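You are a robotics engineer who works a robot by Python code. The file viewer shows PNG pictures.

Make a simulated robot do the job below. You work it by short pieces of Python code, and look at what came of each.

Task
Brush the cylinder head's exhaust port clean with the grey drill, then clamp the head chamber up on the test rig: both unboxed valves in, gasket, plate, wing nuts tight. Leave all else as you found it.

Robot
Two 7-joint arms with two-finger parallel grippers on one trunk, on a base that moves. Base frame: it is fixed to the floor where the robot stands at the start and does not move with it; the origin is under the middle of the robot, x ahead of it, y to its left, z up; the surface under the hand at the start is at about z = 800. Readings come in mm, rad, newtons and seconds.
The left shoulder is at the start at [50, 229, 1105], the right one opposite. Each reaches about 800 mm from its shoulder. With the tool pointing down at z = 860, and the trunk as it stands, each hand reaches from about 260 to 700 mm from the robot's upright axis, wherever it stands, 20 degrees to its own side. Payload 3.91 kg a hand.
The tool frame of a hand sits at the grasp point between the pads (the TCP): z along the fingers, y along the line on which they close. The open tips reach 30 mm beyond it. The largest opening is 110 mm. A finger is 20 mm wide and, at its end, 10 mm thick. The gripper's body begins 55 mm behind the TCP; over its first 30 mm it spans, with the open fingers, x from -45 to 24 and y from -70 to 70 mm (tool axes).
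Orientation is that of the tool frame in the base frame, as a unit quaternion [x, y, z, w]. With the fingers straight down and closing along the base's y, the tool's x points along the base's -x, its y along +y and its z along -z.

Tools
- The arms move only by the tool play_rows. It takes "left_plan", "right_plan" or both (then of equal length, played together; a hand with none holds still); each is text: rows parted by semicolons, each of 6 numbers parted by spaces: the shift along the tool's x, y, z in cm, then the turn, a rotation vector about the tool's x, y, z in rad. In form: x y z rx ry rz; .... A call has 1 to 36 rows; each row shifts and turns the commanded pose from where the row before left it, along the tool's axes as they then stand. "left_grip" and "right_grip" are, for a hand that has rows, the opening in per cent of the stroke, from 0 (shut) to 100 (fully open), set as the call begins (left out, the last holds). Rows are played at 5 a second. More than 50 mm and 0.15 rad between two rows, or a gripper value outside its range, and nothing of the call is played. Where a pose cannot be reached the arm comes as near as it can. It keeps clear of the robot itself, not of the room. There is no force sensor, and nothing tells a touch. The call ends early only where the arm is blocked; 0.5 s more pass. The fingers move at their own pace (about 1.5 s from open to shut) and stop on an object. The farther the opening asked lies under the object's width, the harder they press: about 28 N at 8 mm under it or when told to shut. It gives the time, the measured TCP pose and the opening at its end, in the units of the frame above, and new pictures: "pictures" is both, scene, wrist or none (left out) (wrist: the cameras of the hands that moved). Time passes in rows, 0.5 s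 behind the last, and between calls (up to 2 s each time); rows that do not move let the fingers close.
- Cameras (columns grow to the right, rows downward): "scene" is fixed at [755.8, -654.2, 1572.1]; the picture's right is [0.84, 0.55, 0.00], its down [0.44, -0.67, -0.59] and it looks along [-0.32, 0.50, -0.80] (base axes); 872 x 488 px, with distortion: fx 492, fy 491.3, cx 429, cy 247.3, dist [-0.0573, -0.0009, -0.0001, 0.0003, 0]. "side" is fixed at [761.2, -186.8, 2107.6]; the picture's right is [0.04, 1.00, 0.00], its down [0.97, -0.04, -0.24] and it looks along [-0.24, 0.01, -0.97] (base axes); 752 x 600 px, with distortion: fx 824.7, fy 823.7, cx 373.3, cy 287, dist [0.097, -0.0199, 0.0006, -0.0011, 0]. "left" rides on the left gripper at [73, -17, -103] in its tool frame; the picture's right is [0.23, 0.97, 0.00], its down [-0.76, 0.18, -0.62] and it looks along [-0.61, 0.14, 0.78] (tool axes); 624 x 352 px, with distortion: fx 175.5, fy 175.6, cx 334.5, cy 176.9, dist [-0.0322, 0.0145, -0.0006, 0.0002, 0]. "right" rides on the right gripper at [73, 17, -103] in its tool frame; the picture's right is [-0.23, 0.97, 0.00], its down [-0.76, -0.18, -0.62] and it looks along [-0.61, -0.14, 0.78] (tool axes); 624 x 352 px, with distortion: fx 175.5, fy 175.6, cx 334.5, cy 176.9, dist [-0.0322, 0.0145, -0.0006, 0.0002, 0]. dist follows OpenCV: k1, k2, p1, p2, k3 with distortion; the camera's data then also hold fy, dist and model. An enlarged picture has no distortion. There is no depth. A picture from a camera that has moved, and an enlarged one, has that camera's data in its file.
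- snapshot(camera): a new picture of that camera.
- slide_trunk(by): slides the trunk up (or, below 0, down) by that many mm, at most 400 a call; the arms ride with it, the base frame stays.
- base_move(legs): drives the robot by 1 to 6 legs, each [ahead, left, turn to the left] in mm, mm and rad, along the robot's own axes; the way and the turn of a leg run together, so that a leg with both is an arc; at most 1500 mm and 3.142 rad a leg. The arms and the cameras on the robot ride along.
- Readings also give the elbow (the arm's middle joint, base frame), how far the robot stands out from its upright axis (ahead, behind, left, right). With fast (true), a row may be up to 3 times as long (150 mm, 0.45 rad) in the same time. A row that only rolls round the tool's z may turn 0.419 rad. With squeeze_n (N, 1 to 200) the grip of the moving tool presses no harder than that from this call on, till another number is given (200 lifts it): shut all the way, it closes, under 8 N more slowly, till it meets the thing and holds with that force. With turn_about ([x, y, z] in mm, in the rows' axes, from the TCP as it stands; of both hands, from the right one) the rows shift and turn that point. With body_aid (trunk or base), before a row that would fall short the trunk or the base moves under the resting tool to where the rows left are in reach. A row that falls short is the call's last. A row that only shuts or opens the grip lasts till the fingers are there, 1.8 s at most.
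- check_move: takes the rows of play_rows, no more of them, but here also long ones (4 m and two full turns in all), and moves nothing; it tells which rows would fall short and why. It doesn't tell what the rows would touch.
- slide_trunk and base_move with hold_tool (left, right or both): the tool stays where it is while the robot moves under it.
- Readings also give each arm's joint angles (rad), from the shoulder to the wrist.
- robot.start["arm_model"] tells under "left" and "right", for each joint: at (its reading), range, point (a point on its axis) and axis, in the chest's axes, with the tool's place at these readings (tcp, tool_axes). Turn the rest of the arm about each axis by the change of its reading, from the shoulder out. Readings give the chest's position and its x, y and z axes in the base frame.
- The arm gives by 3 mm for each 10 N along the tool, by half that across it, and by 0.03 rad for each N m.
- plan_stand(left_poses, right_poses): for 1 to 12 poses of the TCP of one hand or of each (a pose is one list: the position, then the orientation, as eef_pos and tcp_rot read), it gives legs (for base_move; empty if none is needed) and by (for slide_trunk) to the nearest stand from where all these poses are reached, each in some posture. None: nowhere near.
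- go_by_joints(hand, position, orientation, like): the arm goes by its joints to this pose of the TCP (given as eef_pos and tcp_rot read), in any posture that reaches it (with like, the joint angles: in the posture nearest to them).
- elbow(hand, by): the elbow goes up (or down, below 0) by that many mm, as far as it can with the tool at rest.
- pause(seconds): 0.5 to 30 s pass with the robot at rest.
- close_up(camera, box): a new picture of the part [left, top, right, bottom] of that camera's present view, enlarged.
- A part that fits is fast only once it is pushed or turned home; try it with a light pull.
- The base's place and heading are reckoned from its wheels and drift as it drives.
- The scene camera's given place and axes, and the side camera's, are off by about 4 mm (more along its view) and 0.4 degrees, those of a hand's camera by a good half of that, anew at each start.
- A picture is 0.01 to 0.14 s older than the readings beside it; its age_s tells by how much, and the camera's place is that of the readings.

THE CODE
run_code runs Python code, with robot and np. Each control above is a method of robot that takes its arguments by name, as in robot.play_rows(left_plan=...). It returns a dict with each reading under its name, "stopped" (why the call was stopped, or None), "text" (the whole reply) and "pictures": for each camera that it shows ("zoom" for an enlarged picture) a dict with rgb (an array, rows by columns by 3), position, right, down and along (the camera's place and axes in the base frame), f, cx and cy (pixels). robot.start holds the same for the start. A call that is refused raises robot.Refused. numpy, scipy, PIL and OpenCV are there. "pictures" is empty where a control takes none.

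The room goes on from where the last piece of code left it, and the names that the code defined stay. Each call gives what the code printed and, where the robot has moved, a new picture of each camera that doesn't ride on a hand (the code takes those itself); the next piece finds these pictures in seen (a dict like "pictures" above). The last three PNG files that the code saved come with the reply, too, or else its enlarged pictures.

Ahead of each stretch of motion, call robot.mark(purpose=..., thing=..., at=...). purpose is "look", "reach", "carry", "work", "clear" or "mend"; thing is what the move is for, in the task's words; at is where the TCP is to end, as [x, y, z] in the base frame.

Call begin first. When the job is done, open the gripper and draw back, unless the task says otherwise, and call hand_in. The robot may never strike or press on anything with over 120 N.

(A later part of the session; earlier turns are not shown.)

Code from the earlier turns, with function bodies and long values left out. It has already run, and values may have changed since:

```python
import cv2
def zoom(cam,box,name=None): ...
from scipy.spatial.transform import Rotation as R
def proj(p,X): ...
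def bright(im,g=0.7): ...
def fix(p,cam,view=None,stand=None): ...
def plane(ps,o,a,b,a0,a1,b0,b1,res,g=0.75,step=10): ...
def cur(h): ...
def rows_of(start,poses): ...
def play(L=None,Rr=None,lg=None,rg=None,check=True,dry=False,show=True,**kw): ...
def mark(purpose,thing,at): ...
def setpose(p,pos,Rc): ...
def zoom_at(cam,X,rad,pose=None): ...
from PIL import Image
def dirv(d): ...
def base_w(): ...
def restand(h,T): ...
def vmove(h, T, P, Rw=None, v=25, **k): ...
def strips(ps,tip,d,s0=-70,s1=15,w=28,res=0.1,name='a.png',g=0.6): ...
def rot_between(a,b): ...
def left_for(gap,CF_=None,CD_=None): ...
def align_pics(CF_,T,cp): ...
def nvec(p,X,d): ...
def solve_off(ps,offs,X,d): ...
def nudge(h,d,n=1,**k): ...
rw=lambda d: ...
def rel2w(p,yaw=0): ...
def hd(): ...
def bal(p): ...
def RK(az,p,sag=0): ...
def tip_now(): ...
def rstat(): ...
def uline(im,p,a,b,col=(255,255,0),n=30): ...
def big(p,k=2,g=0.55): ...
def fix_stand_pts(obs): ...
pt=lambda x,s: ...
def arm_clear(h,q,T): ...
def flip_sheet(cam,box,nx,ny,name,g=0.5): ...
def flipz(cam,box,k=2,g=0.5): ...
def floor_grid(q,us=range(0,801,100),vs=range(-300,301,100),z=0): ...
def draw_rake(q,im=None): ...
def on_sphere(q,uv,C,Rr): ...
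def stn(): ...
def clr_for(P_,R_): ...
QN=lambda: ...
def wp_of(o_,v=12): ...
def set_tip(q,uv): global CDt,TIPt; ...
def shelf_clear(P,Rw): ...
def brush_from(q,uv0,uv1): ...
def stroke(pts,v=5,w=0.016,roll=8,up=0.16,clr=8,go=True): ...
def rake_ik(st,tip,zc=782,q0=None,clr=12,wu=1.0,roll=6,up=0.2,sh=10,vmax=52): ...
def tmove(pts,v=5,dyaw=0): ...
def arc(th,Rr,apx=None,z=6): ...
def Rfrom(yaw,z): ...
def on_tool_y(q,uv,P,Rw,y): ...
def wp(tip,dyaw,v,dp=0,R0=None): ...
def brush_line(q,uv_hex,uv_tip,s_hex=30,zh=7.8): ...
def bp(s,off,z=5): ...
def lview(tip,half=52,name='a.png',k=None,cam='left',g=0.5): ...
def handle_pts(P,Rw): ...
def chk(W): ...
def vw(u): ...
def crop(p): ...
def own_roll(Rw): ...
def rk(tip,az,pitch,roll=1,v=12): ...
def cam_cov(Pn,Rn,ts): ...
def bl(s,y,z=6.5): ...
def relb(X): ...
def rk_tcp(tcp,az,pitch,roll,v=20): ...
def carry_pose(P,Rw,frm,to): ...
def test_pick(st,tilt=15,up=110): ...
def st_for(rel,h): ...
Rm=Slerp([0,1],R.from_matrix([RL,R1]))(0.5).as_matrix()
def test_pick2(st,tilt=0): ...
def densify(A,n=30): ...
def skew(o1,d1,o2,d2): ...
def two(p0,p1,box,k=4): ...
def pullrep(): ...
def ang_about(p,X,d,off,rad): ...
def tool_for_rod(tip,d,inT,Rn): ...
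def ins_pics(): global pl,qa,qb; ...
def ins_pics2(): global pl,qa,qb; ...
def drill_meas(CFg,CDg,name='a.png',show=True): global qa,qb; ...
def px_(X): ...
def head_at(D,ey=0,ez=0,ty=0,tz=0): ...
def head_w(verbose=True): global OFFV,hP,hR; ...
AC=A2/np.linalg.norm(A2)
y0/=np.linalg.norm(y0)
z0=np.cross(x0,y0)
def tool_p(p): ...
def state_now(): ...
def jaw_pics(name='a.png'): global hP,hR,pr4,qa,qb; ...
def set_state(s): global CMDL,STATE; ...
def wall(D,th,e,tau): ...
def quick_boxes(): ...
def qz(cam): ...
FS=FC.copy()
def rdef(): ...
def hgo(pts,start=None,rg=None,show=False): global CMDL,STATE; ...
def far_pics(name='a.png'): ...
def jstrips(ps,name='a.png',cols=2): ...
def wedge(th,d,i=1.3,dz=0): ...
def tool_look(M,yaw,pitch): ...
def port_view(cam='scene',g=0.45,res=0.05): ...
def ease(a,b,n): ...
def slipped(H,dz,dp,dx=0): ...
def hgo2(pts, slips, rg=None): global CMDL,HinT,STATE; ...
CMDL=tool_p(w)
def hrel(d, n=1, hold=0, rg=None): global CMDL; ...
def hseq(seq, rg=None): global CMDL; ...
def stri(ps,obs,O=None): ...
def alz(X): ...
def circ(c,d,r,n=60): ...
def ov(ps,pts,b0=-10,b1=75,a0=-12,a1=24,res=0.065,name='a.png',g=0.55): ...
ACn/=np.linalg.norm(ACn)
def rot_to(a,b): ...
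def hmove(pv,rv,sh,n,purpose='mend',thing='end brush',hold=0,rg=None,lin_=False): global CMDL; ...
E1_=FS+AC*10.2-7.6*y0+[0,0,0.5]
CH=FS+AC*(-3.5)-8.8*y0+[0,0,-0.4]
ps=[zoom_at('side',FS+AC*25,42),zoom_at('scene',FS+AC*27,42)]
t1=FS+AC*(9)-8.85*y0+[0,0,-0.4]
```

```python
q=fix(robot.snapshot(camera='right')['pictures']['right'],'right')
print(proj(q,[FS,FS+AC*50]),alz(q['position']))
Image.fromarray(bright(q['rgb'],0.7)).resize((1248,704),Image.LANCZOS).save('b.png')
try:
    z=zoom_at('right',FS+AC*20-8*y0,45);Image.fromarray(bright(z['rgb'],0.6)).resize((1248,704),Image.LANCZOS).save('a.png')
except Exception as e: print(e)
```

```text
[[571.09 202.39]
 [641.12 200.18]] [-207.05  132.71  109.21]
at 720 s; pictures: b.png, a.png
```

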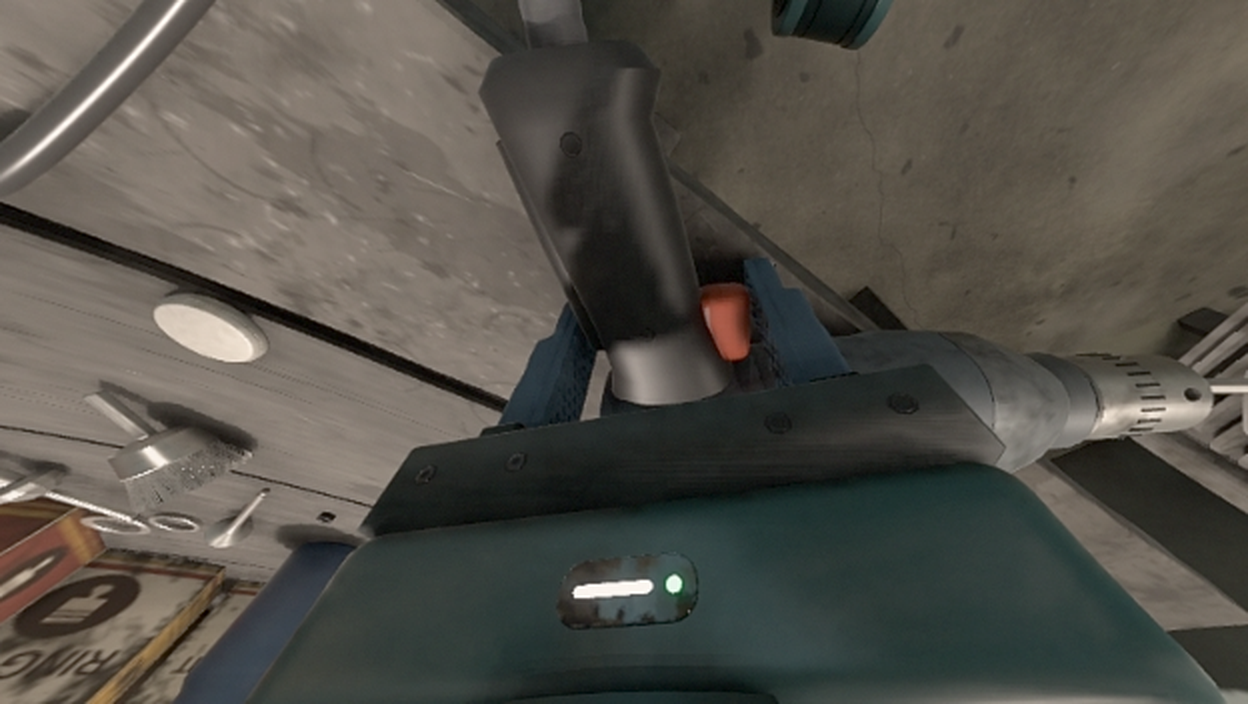

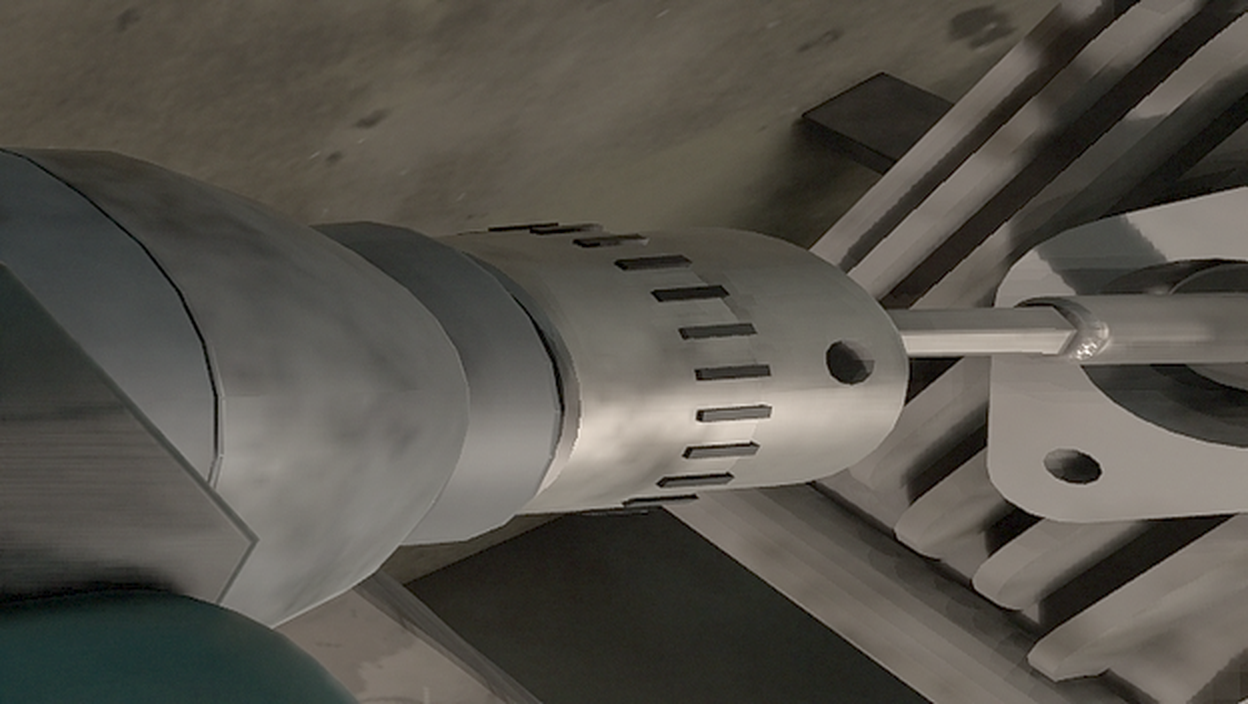

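```python
O_=FS-8.8*y0+[0,0,-0.4]
def three():
    return [zoom_at('side',O_+AC*12,42),zoom_at('scene',O_+AC*14,42),setpose(zoom('right',[560,167,624,231]),*(lambda q:(q['position'],Rm(q)))(fix(robot.snapshot(camera='right')['pictures']['right'],'right')))]
p3=three()
ims=[plane([p],O_,nvec(p,O_,ACn),ACn,-20,20,-30,55,0.08,g=0.6,step=5) for p in (p3[0],p3[2])]
Image.fromarray(np.vstack(ims)).save('a.png')
for p in p3: n=nvec(p,O_,ACn);print(round(-n@y0,3),round(n[2],3))
```

```text
0.963 0.269
0.981 0.192
0.655 -0.756
at 720 s; pictures: a.png
```

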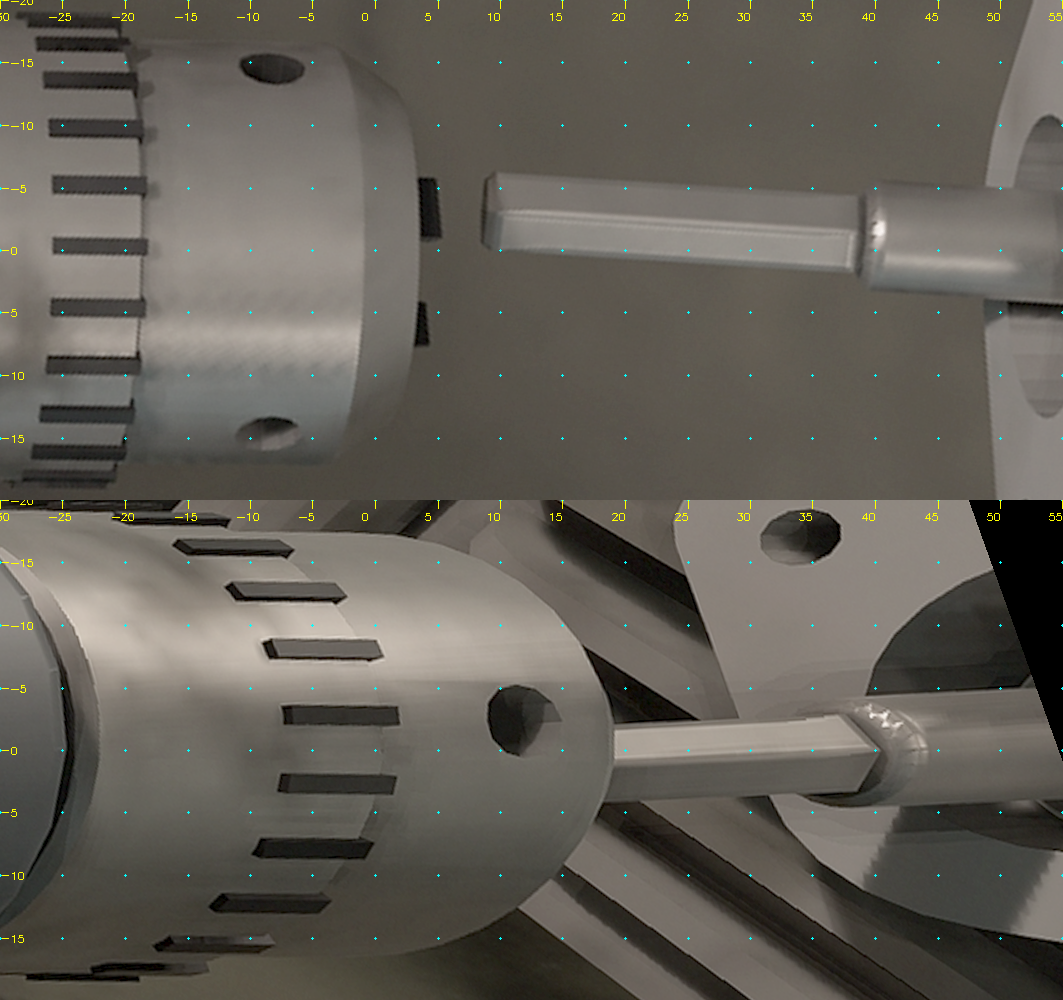

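```python
def edges(p,s0,s1,wlo,whi,rng):
    n=nvec(p,O_,ACn);res=0.04
    im=plane([p],O_,n,ACn,-whi/2-rng,whi/2+rng,s0,s1,res,g=0.6,step=0).astype(float)
    ok=(im.sum(2)>0).all(0);g=np.linalg.norm(np.gradient(cv2.GaussianBlur(im[:,ok],(0,0),2),axis=0),axis=2)
    g=np.median(g,1);g=np.minimum(g,np.percentile(g,96));best=(-1,0,0)
    for w in np.arange(wlo,whi,res):
        k=int(round(w/res));s=np.sqrt(g[:-k]*g[k:]);s=cv2.GaussianBlur(s.reshape(-1,1),(1,0),0.1,sigmaY=1.5).ravel();i=int(s.argmax())
        if s[i]>best[0]:best=(s[i],-whi/2-rng+(i+k/2)*res,w)
    return round(best[1],2),round(best[2],2)
def measure(se,p3=None,show=True):
    # se: along of the shank's end in the side strip
    p3=p3 or three();out={}
    cs=edges(p3[0],-15,-6,33,34.4,3);cr=edges(p3[2],-8,0,33.2,34.6,3)
    S=[(s,edges(p3[0],s-1.5,s+1.5,5.9,6.8,6)) for s in(max(se,5)+4,se+14,se+24)]
    Rr=[(s,edges(p3[2],s-1.5,s+1.5,6.0,7.0,6)) for s in(21.5,(21.5+se+25)/2,se+25)]
    print('chuck',cs,cr,'\n side',S,'\n right',Rr)
    a=np.polyfit([s for s,e in S],[e[0]-cs[0] for s,e in S],1);b=np.polyfit([s for s,e in Rr],[e[0]-cr[0] for s,e in Rr],1)
    M=np.array([[-nvec(p,O_,ACn)@y0,nvec(p,O_,ACn)[2]] for p in(p3[0],p3[2])])
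    e=np.linalg.solve(M,[np.polyval(a,se),np.polyval(b,se)]);sl=np.linalg.solve(M,[a[0],b[0]])
    print('end lat,z',e.round(2),'slope deg',np.degrees(sl).round(1))
    if show: Image.fromarray(np.vstack([plane([p],O_,nvec(p,O_,ACn),ACn,-19,19,-16,56,0.06,g=0.6,step=5) for p in (p3[0],p3[2])])).save('a.png')
    return e,sl
e,sl=measure(9,p3,False)
```

```text
Traceback (most recent call last):
  File "code355", line 23, in <module>
    e,sl=measure(9,p3,False)
         ~~~~~~~^^^^^^^^^^^^
  File "code355", line 15, in measure
    Rr=[(s,edges(p3[2],s-1.5,s+1.5,6.0,7.0,6)) for s in(21.5,(21.5+se+25)/2,se+25)]
           ~~~~~^^^^^^^^^^^^^^^^^^^^^^^^^^^^^
  File "code355", line 4, in edges
    ok=(im.sum(2)>0).all(0);g=np.linalg.norm(np.gradient(cv2.GaussianBlur(im[:,ok],(0,0),2),axis=0),axis=2)
                                                         ~~~~~~~~~~~~~~~~^^^^^^^^^^^^^^^^^^
cv2.error: OpenCV(4.12.0) /io/opencv/modules/imgproc/src/smooth.dispatch.cpp:618: error: (-215:Assertion failed) !_src.empty() in function 'GaussianBlur'
at 720 s; pictures: none, as the robot has not moved
```

```python
def edges(p,s0,s1,wlo,whi,rng):
    n=nvec(p,O_,ACn);res=0.04
    im=plane([p],O_,n,ACn,-whi/2-rng,whi/2+rng,s0,s1,res,g=0.6,step=0).astype(float)
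    g=np.linalg.norm(np.gradient(cv2.GaussianBlur(im,(0,0),2),axis=0),axis=2)
    g=np.median(g,1);g=np.minimum(g,np.percentile(g,96));best=(-1,0,0)
    for w in np.arange(wlo,whi,res):
        k=int(round(w/res));s=np.sqrt(g[:-k]*g[k:]);s=cv2.GaussianBlur(s.reshape(-1,1),(1,0),0.1,sigmaY=1.5).ravel();i=int(s.argmax())
        if s[i]>best[0]:best=(s[i],-whi/2-rng+(i+k/2)*res,w)
    return float(round(best[1],2)),float(round(best[2],2))
e,sl=measure(9,p3,False)
```

```text
chuck (0.62, 33.0) (-0.44, 33.96) 
 side [(13, (-3.04, 5.9)), (23, (-2.28, 6.22)), (33, (-1.64, 6.22))] 
 right [(21.5, (0.9, 6.24)), (27.75, (0.64, 6.2)), (34, (0.54, 6.0))]
end lat,z [-2.78 -4.62] slope deg [2.9 4.7]
at 720 s; pictures: none, as the robot has not moved
```

```python
def measure(se,p3=None,show=True,cs0=0.25):
    p3=p3 or three()
    cs=edges(p3[0],-27,-21,37.4,38.6,3);cr=edges(p3[2],-8,0,33.6,34.3,3)
    S=[(round(s,1),edges(p3[0],s-1.5,s+1.5,6.0,6.8,6)) for s in(max(se,5)+4,se+15,se+25)]
    Rr=[(round(s,1),edges(p3[2],s-1.5,s+1.5,6.0,7.0,6)) for s in(21.5,(21.5+se+25)/2,se+25)]
    print('chuck',cs,cr,'\n side',S,'\n right',Rr)
    a=np.polyfit([s for s,e in S],[e[0]-cs0 for s,e in S],1);b=np.polyfit([s for s,e in Rr],[e[0]-cr[0] for s,e in Rr],1)
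    M=np.array([[-nvec(p,O_,ACn)@y0,nvec(p,O_,ACn)[2]] for p in(p3[0],p3[2])])
    e=np.linalg.solve(M,[np.polyval(a,se),np.polyval(b,se)]);sl=np.linalg.solve(M,[a[0],b[0]])
    print('end lat,z',e.round(2),'slope deg',np.degrees(sl).round(1))
    if show: Image.fromarray(np.vstack([plane([p],O_,nvec(p,O_,ACn),ACn,-19,19,-16,56,0.06,g=0.6,step=5) for p in (p3[0],p3[2])])).save('a.png')
    return e,sl
e=np.array([-2.4,-4.5]);sl=np.radians([2.4,5.3])
Ee=O_+ACn*10.0-y0*e[0]+[0,0,e[1]]
d=ACn-y0*sl[0]+z0*sl[1];d/=np.linalg.norm(d)
r=hmove(Ee,rot_to(d,ACn),O_+ACn*6.8-Ee,4)
e,sl=measure(6.5)
```

```text
t 720.9 None cur-cmd [ 0.2  -0.13  0.13] w 65.9
chuck (0.0, 38.12) (-0.41, 34.04) 
 side [(10.5, (-0.08, 6.0)), (21.5, (0.04, 6.24)), (31.5, (-0.12, 6.0))] 
 right [(21.5, (0.54, 6.0)), (26.5, (0.58, 6.0)), (31.5, (0.42, 6.0))]
end lat,z [ 0.11 -1.44] slope deg [-0.3  0.7]
at 721 s; pictures: scene, side, a.png
```

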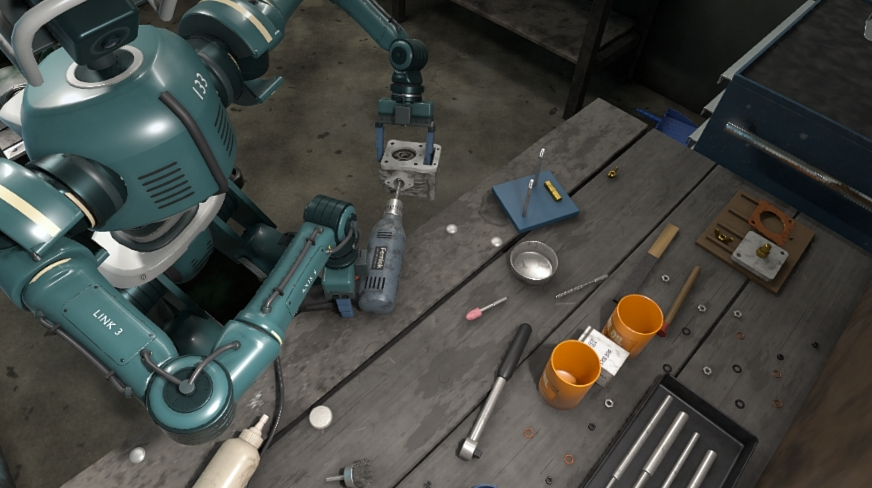

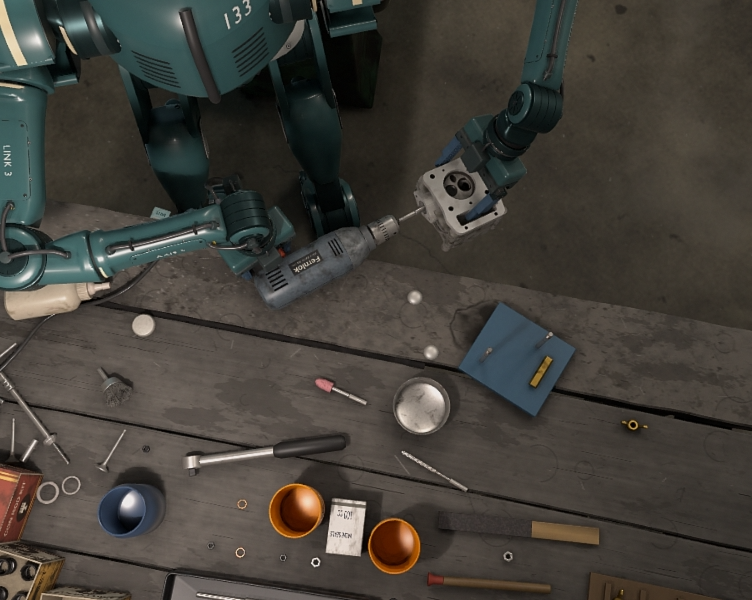

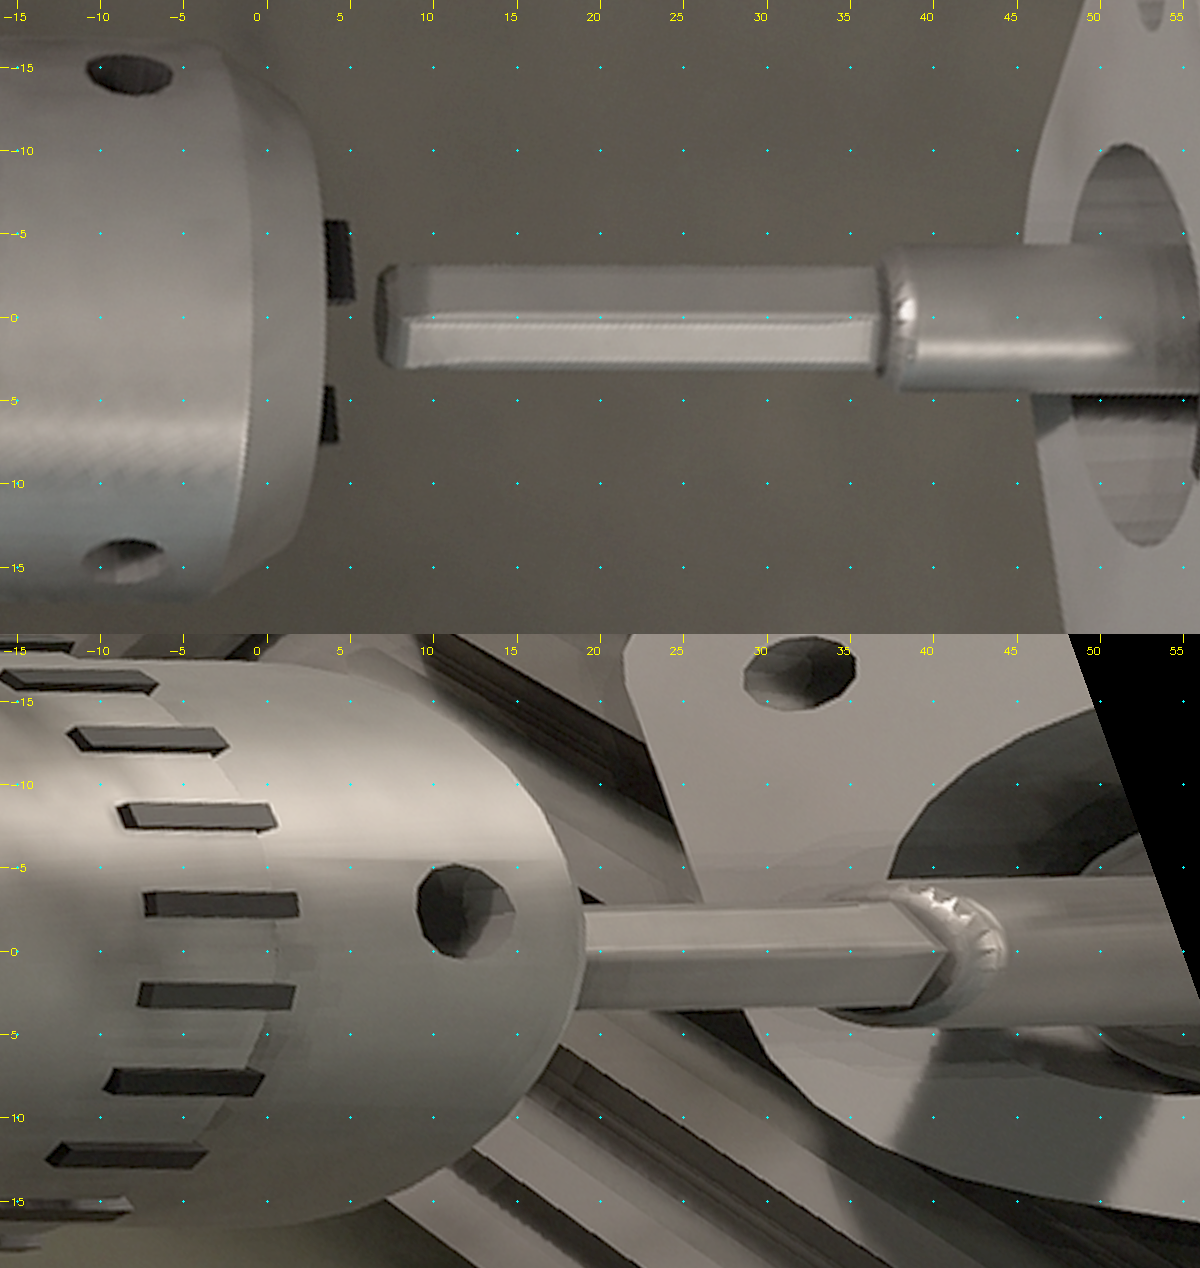

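```python
r=hmove(Ee,np.zeros(3),np.array([0,0,1.15])+0.1*y0-ACn*1.3,2)
e,sl=measure(5.3,cs0=0.12)
```

```text
t 721.4 None cur-cmd [ 1.36  0.16 -0.82] w 65.9
chuck (0.0, 38.12) (-0.47, 34.08) 
 side [(9.3, (0.24, 6.0)), (20.3, (0.28, 6.24)), (30.3, (0.12, 6.0))] 
 right [(21.5, (0.94, 6.0)), (25.9, (0.98, 6.0)), (30.3, (0.86, 6.0))]
end lat,z [ 0.62 -1.56] slope deg [-0.4  0.3]
at 722 s; pictures: scene, side, a.png
```

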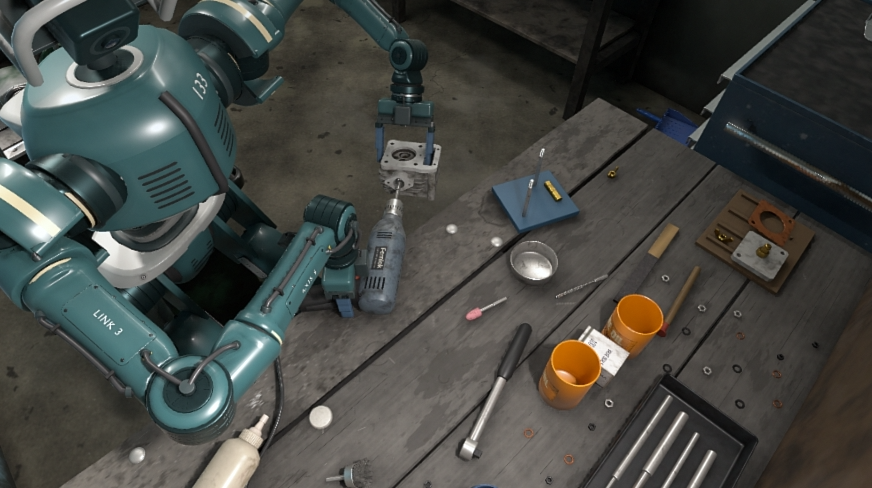

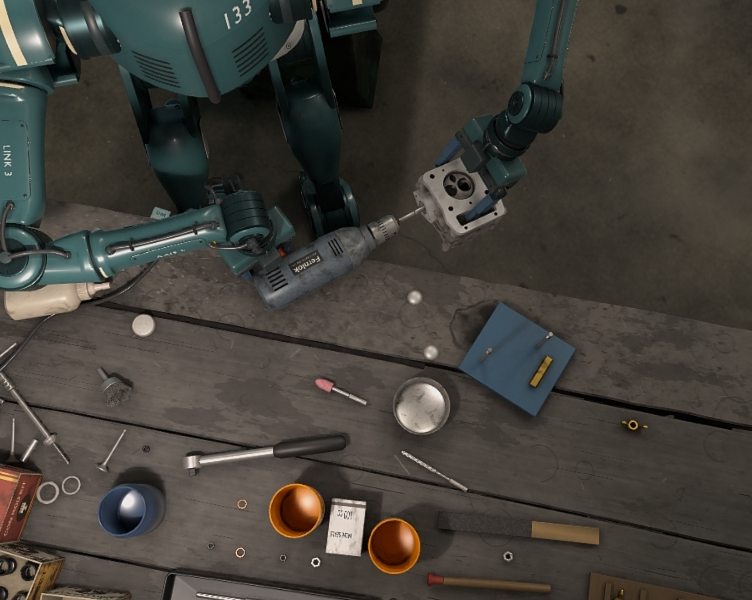

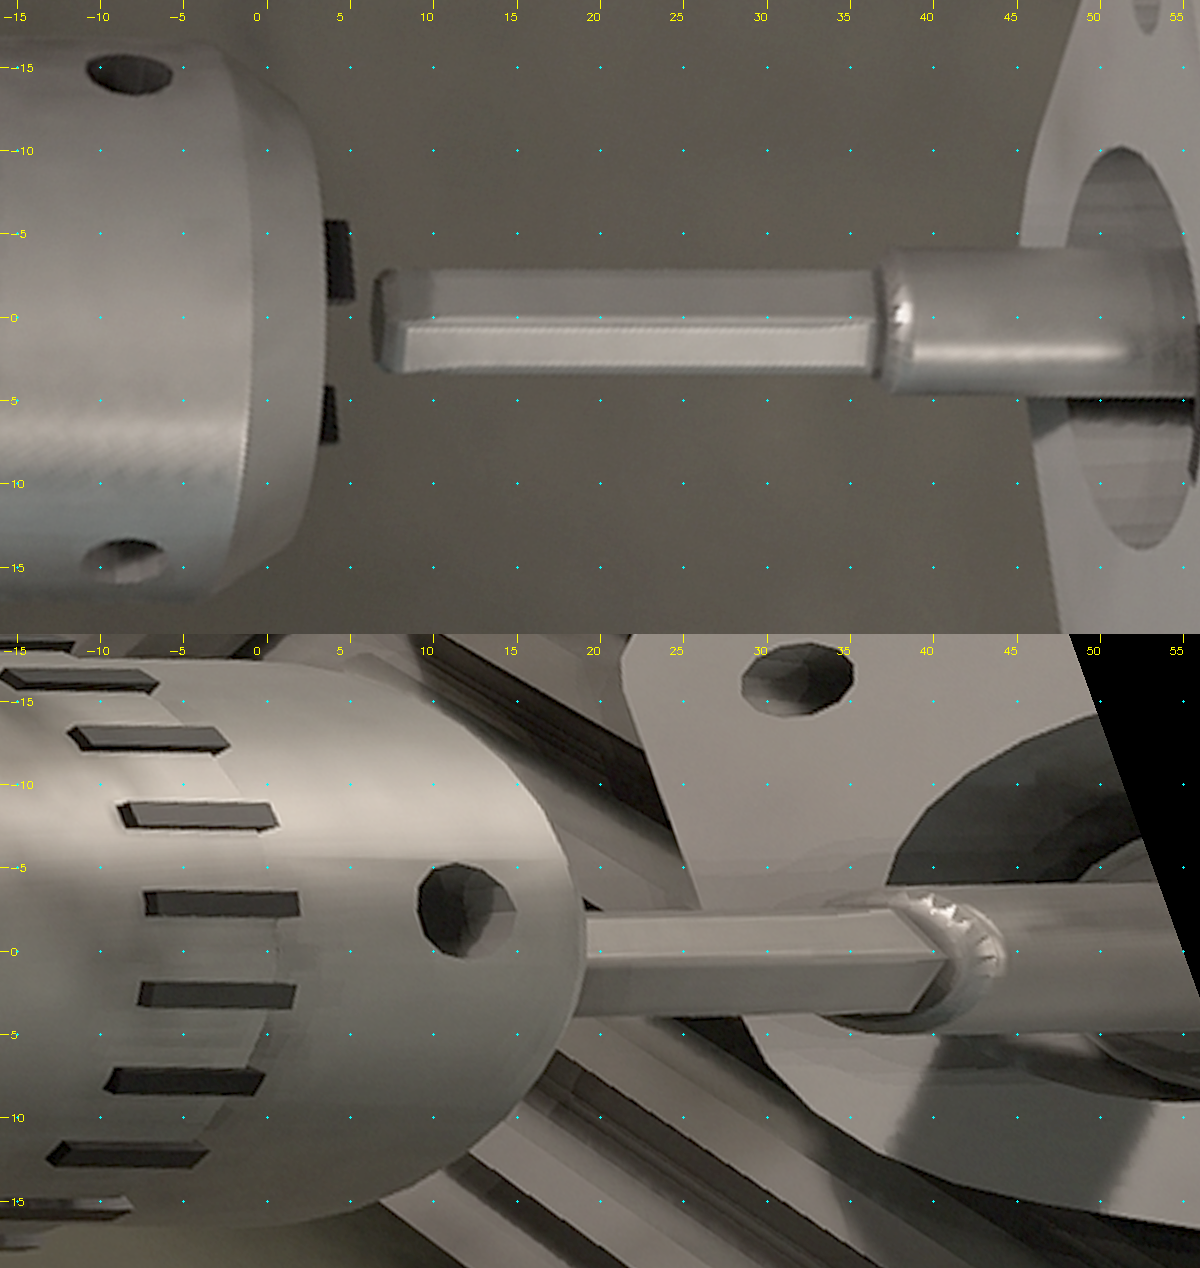

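```python
r=hmove(Ee,np.zeros(3),np.array([0,0,1.3])+0.6*y0-ACn*1.4,2,hold=1)
e,sl=measure(5.0,cs0=0.12)
```

```text
t 722.3 None cur-cmd [ 0.33 -0.62  0.98] w 65.9
chuck (0.14, 37.76) (-0.47, 34.08) 
 side [(9.0, (-0.04, 6.0)), (20.0, (0.1, 6.28)), (30.0, (-0.04, 6.0))] 
 right [(21.5, (-1.38, 6.0)), (25.8, (-1.4, 6.04)), (30.0, (-1.5, 6.0))]
end lat,z [-0.3   0.62] slope deg [-0.2  0.9]
at 722 s; pictures: scene, side, a.png
```

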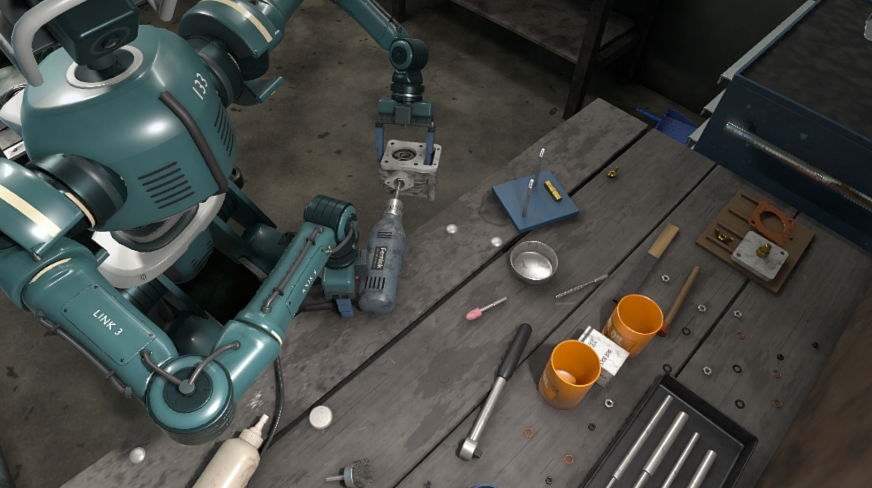

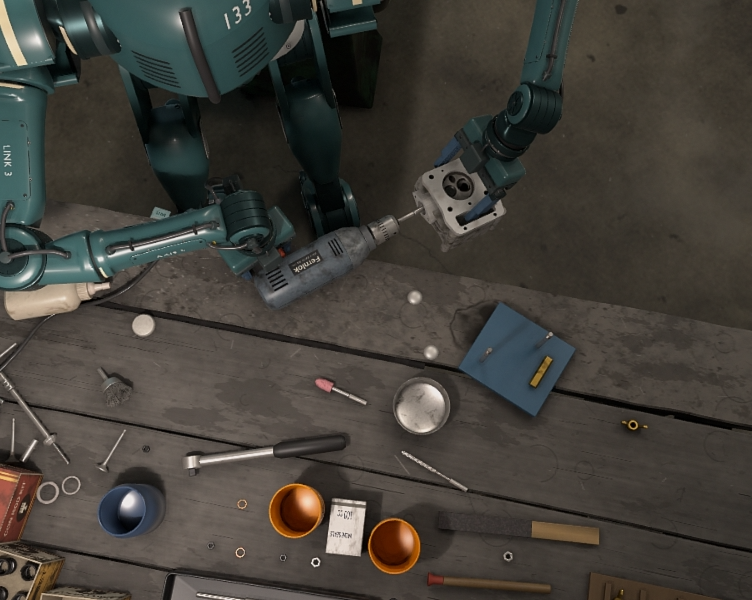

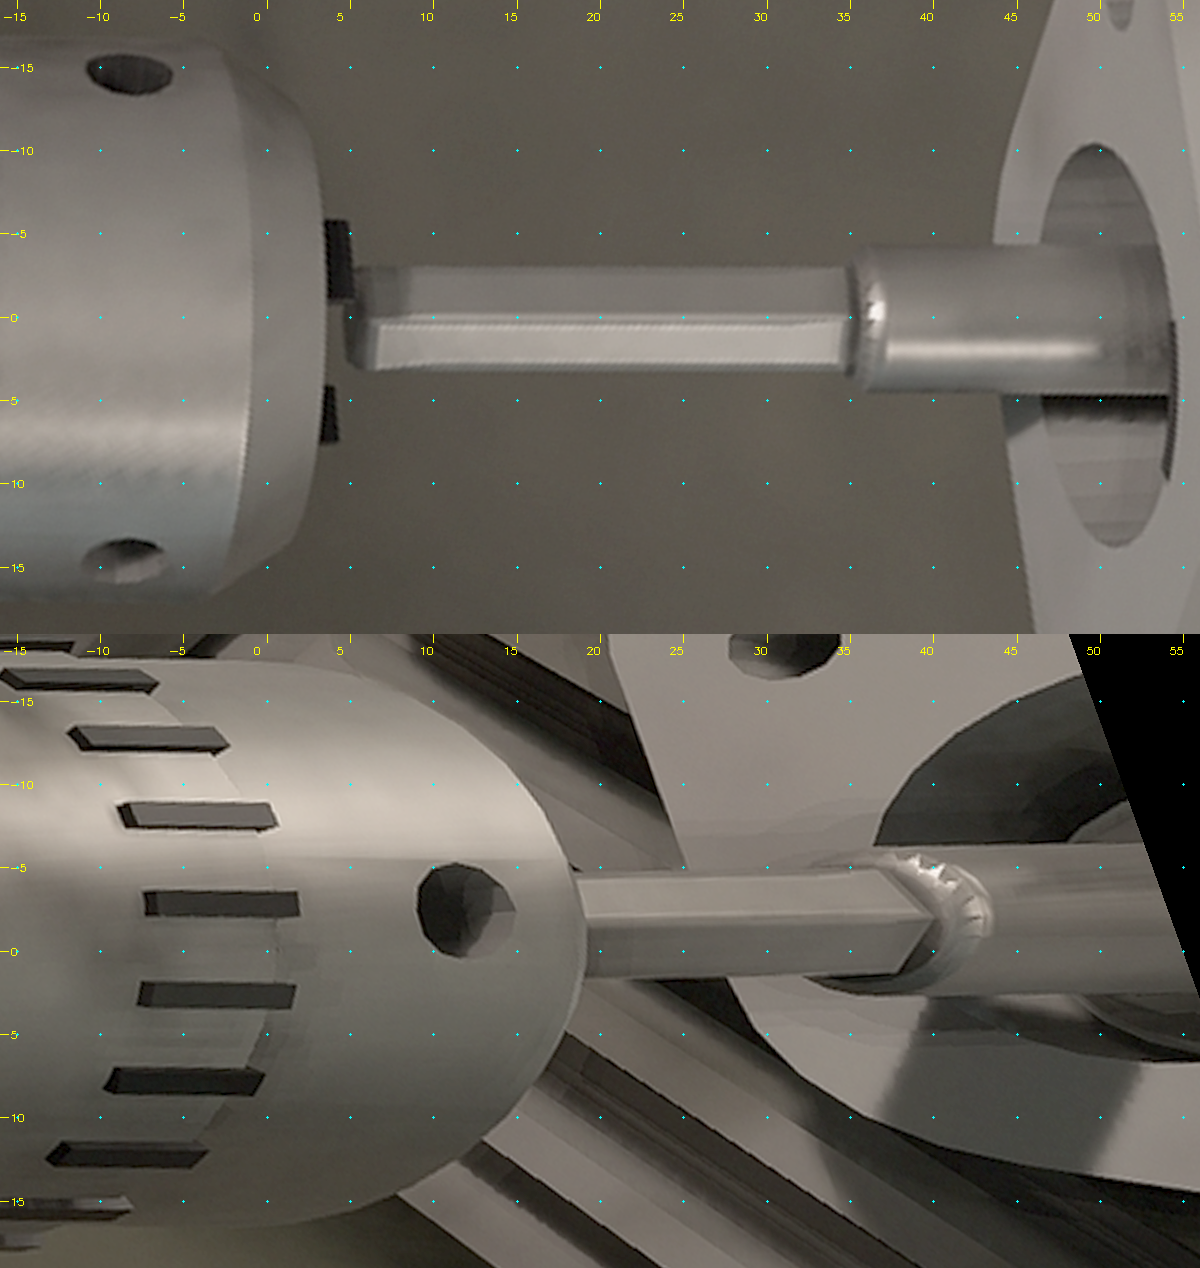

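```python
r=hmove(Ee,np.zeros(3),np.array([0,0,-0.2])-ACn*4.5,3,lin_=True)
e,sl=measure(2.0,cs0=0.12)
```

```text
t 723.2 None cur-cmd [ 2.98 -0.04  0.58] w 65.9
chuck (0.02, 37.76) (-0.77, 33.96) 
 side [(9, (-0.6, 6.0)), (17.0, (-0.42, 6.28)), (27.0, (-0.56, 6.0))] 
 right [(21.5, (-1.74, 6.08)), (24.2, (-1.78, 6.08)), (27.0, (-1.82, 6.0))]
end lat,z [-0.77  0.24] slope deg [-0.2  1. ]
at 723 s; pictures: scene, side, a.png
```

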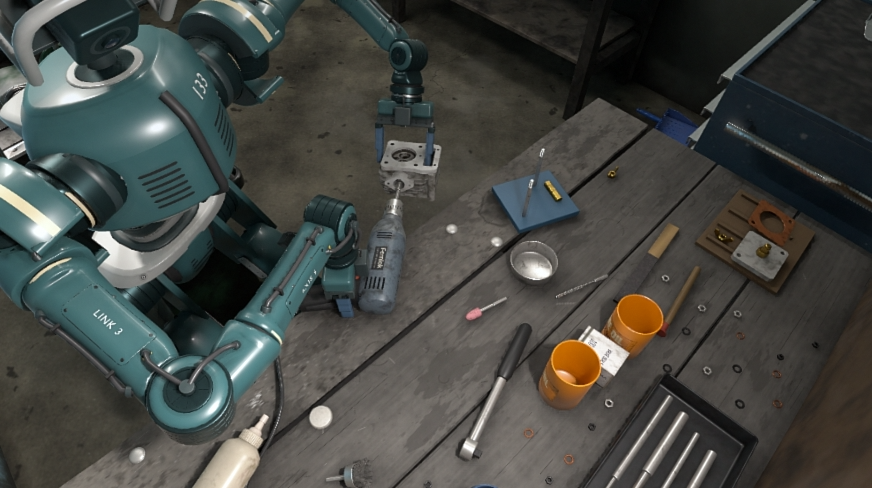

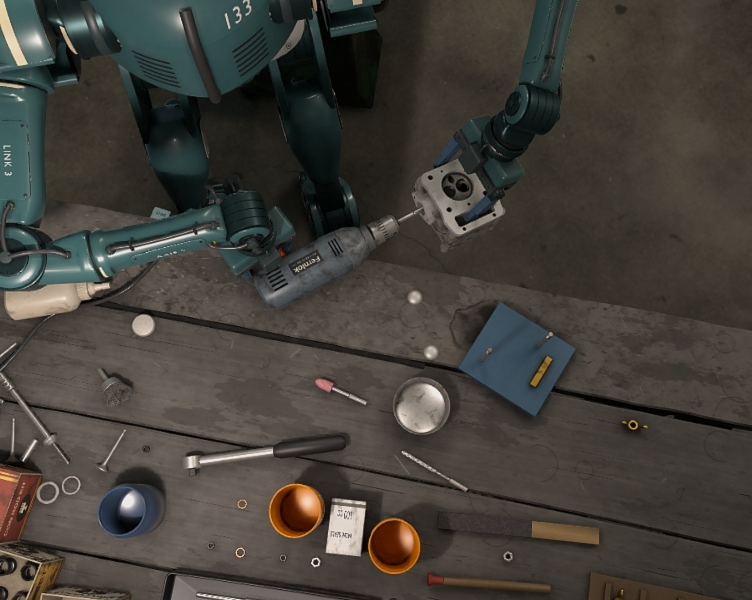

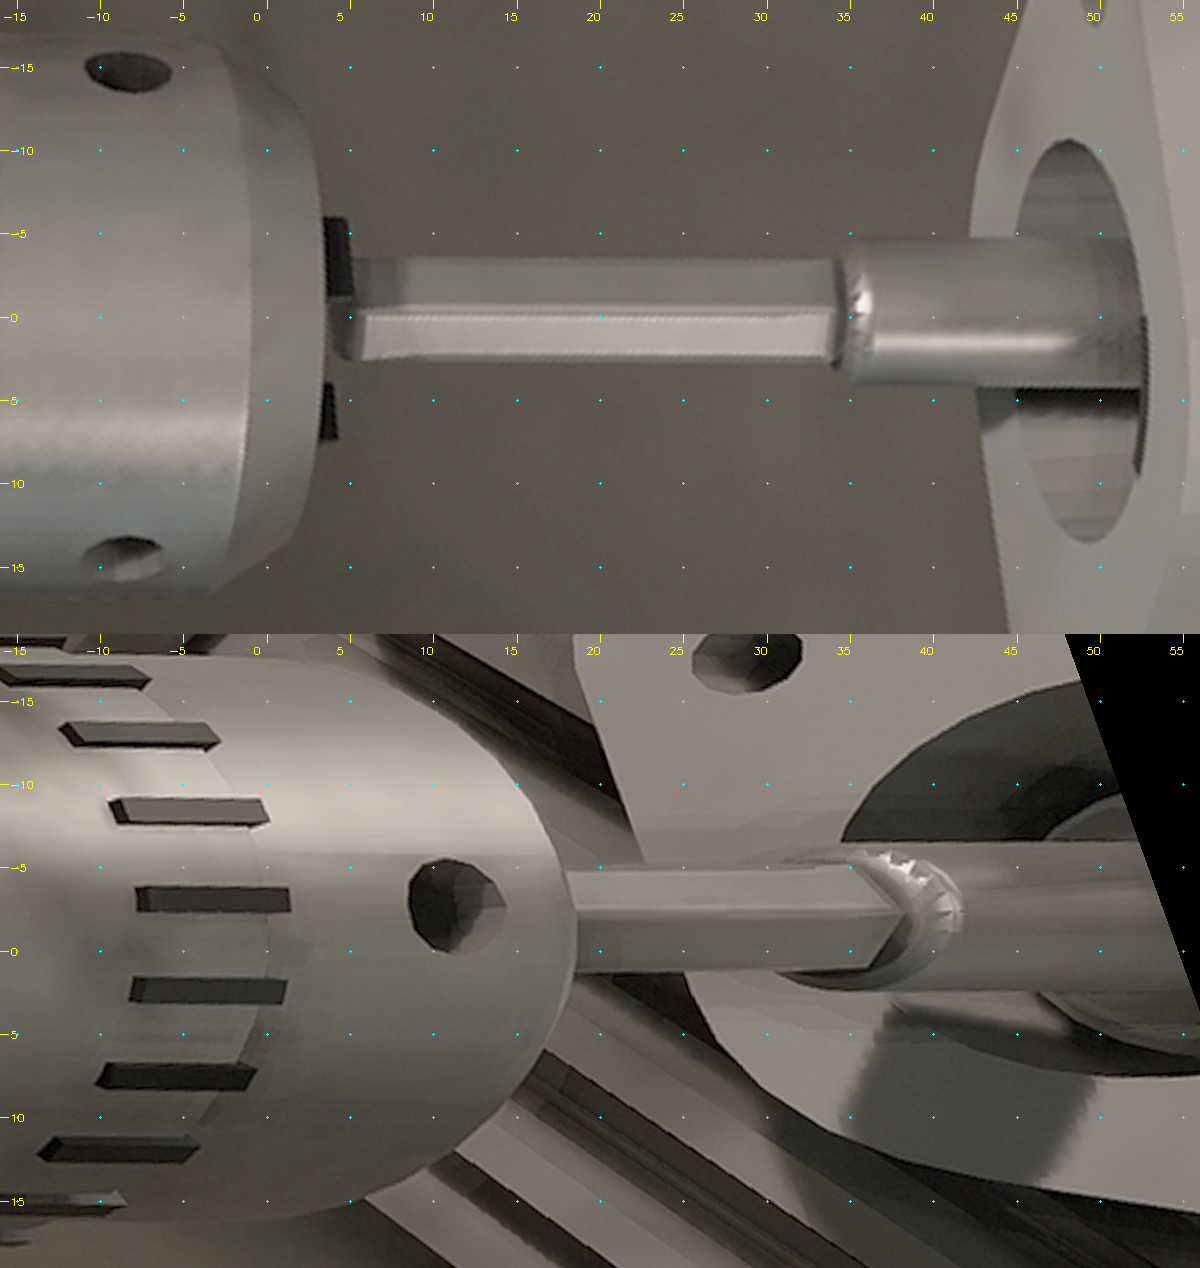

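```python
import linecache
keys=sorted([k for k in linecache.cache if k.startswith('code')],key=lambda k:int(k[4:]))
print(len(keys),keys[-1])
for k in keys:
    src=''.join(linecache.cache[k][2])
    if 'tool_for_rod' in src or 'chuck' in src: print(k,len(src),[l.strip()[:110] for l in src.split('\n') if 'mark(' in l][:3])
```

```text
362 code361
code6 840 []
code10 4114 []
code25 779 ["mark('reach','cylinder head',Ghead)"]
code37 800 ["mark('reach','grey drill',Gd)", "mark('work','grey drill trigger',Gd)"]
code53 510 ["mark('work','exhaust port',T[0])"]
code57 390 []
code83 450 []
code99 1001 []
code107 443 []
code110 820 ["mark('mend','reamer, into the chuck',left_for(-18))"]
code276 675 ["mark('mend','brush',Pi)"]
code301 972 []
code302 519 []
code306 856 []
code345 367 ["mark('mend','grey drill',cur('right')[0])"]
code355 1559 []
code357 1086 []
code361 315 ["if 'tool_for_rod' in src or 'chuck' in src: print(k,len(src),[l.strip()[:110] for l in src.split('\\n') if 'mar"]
at 723 s; pictures: none, as the robot has not moved
```

```python
Ee=O_+ACn*4.7+0.65*y0+[0,0,0.45]
P,Rw=CMDL;poses=[]
for f,g in((0.8,0),(1,0.35),(1,0.8),(1,1)):
    Q=R.from_rotvec(-ACn*np.radians(11)*g).as_matrix();poses.append((Ee+Q@(P-Ee)+ACn*4.6*f+g*(-0.6*y0+np.array([0,0,-0.1])),Q@Rw))
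L=rows_of(CMDL,poses);mark('mend','end brush',poses[-1][0]);r=play(L,check=False,show=False);CMDL=poses[-1]
print('cur-cmd',alz(FS+cur('left')[0]-CMDL[0]))
e,sl=measure(6.5,cs0=0.05)
```

```text
cur-cmd [ 0.19 -1.23 -0.67]
chuck (-0.34, 37.76) (-0.81, 33.88) 
 side [(10.5, (-0.28, 6.16)), (21.5, (-0.16, 6.16)), (31.5, (-0.02, 6.12))] 
 right [(21.5, (-0.92, 6.68)), (26.5, (-0.98, 6.56)), (31.5, (-1.04, 6.6))]
end lat,z [-0.3  -0.35] slope deg [0.4 1.2]
at 724 s; pictures: scene, side, a.png
```

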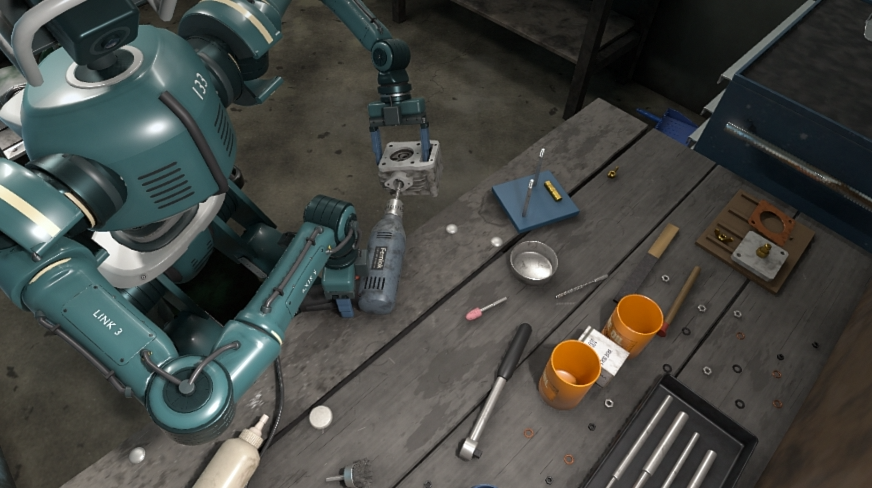

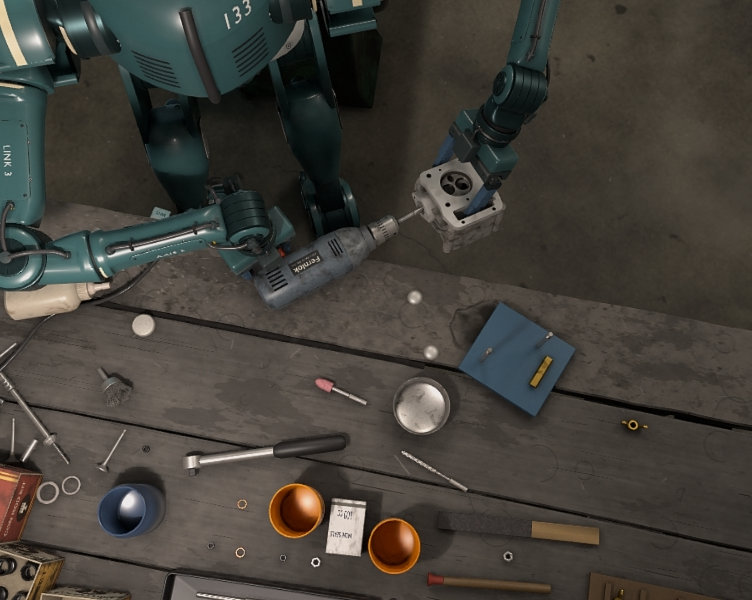

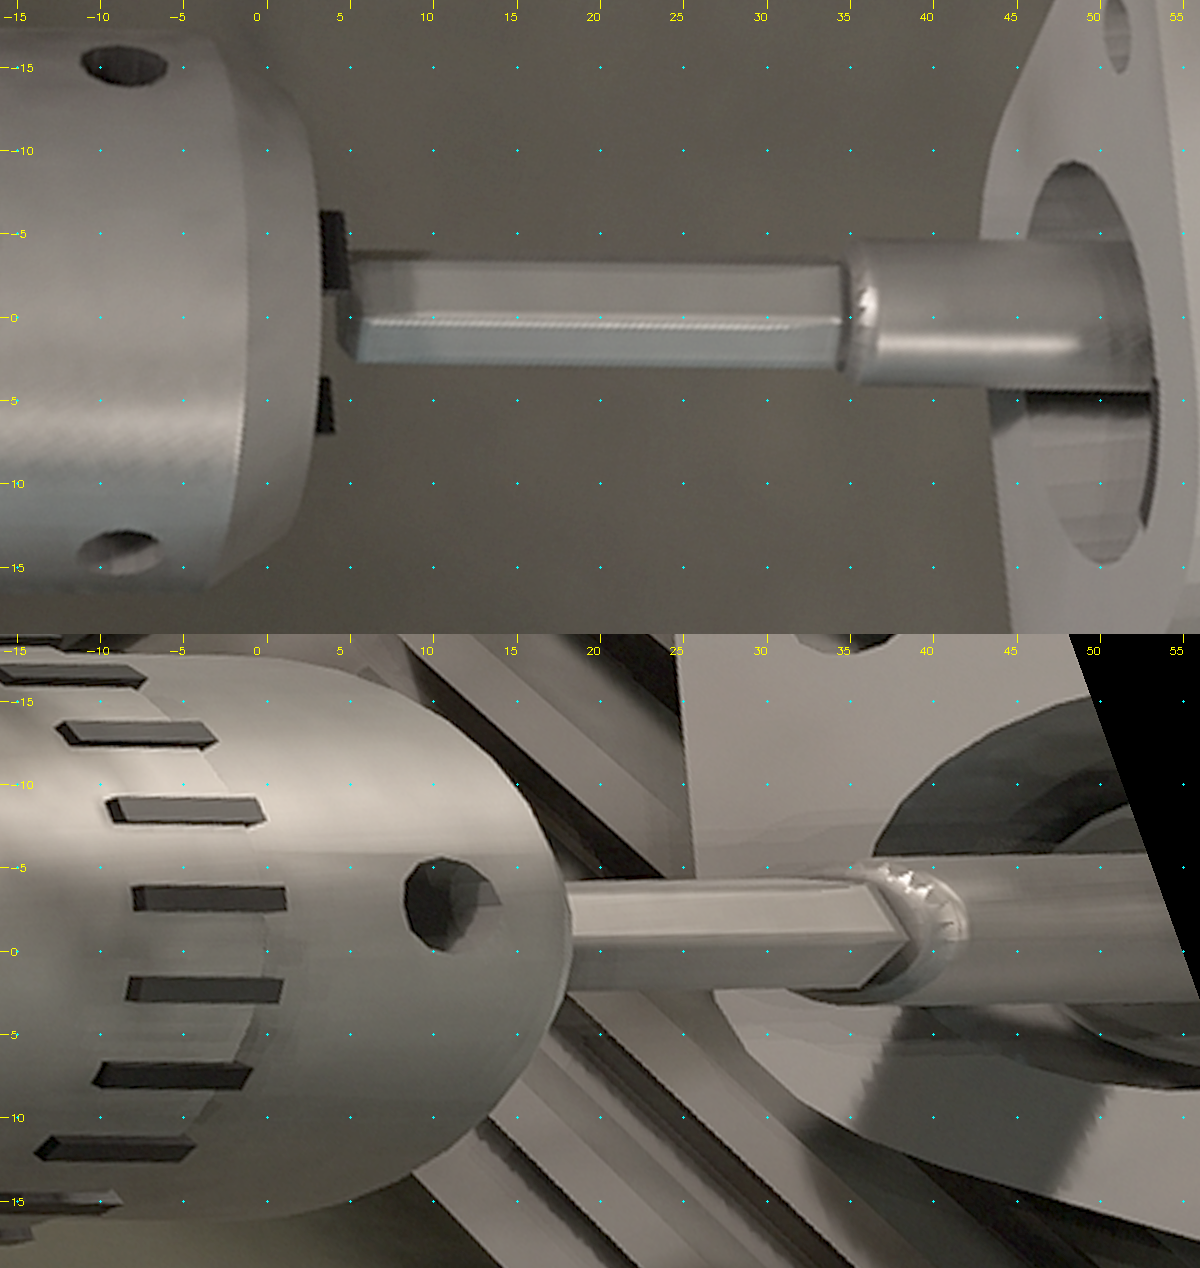

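```python
Ee=O_+ACn*4.9+0.5*y0+[0,0,0.0]
r=hmove(Ee,-ACn*np.radians(4),-ACn*5.5,4,lin_=True)
e,sl=measure(2.0,cs0=-0.42)
```

```text
t 725.4 None cur-cmd [ 4.64 -1.51  0.19] w 65.9
chuck (-0.38, 37.76) (-0.89, 33.88) 
 side [(9, (-0.3, 6.12)), (17.0, (-0.14, 6.12)), (27.0, (0.04, 6.08))] 
 right [(21.5, (-1.4, 6.68)), (24.2, (-1.38, 6.64)), (27.0, (-1.38, 6.64))]
end lat,z [-0.18  0.61] slope deg [1.  0.6]
at 725 s; pictures: scene, side, a.png
```

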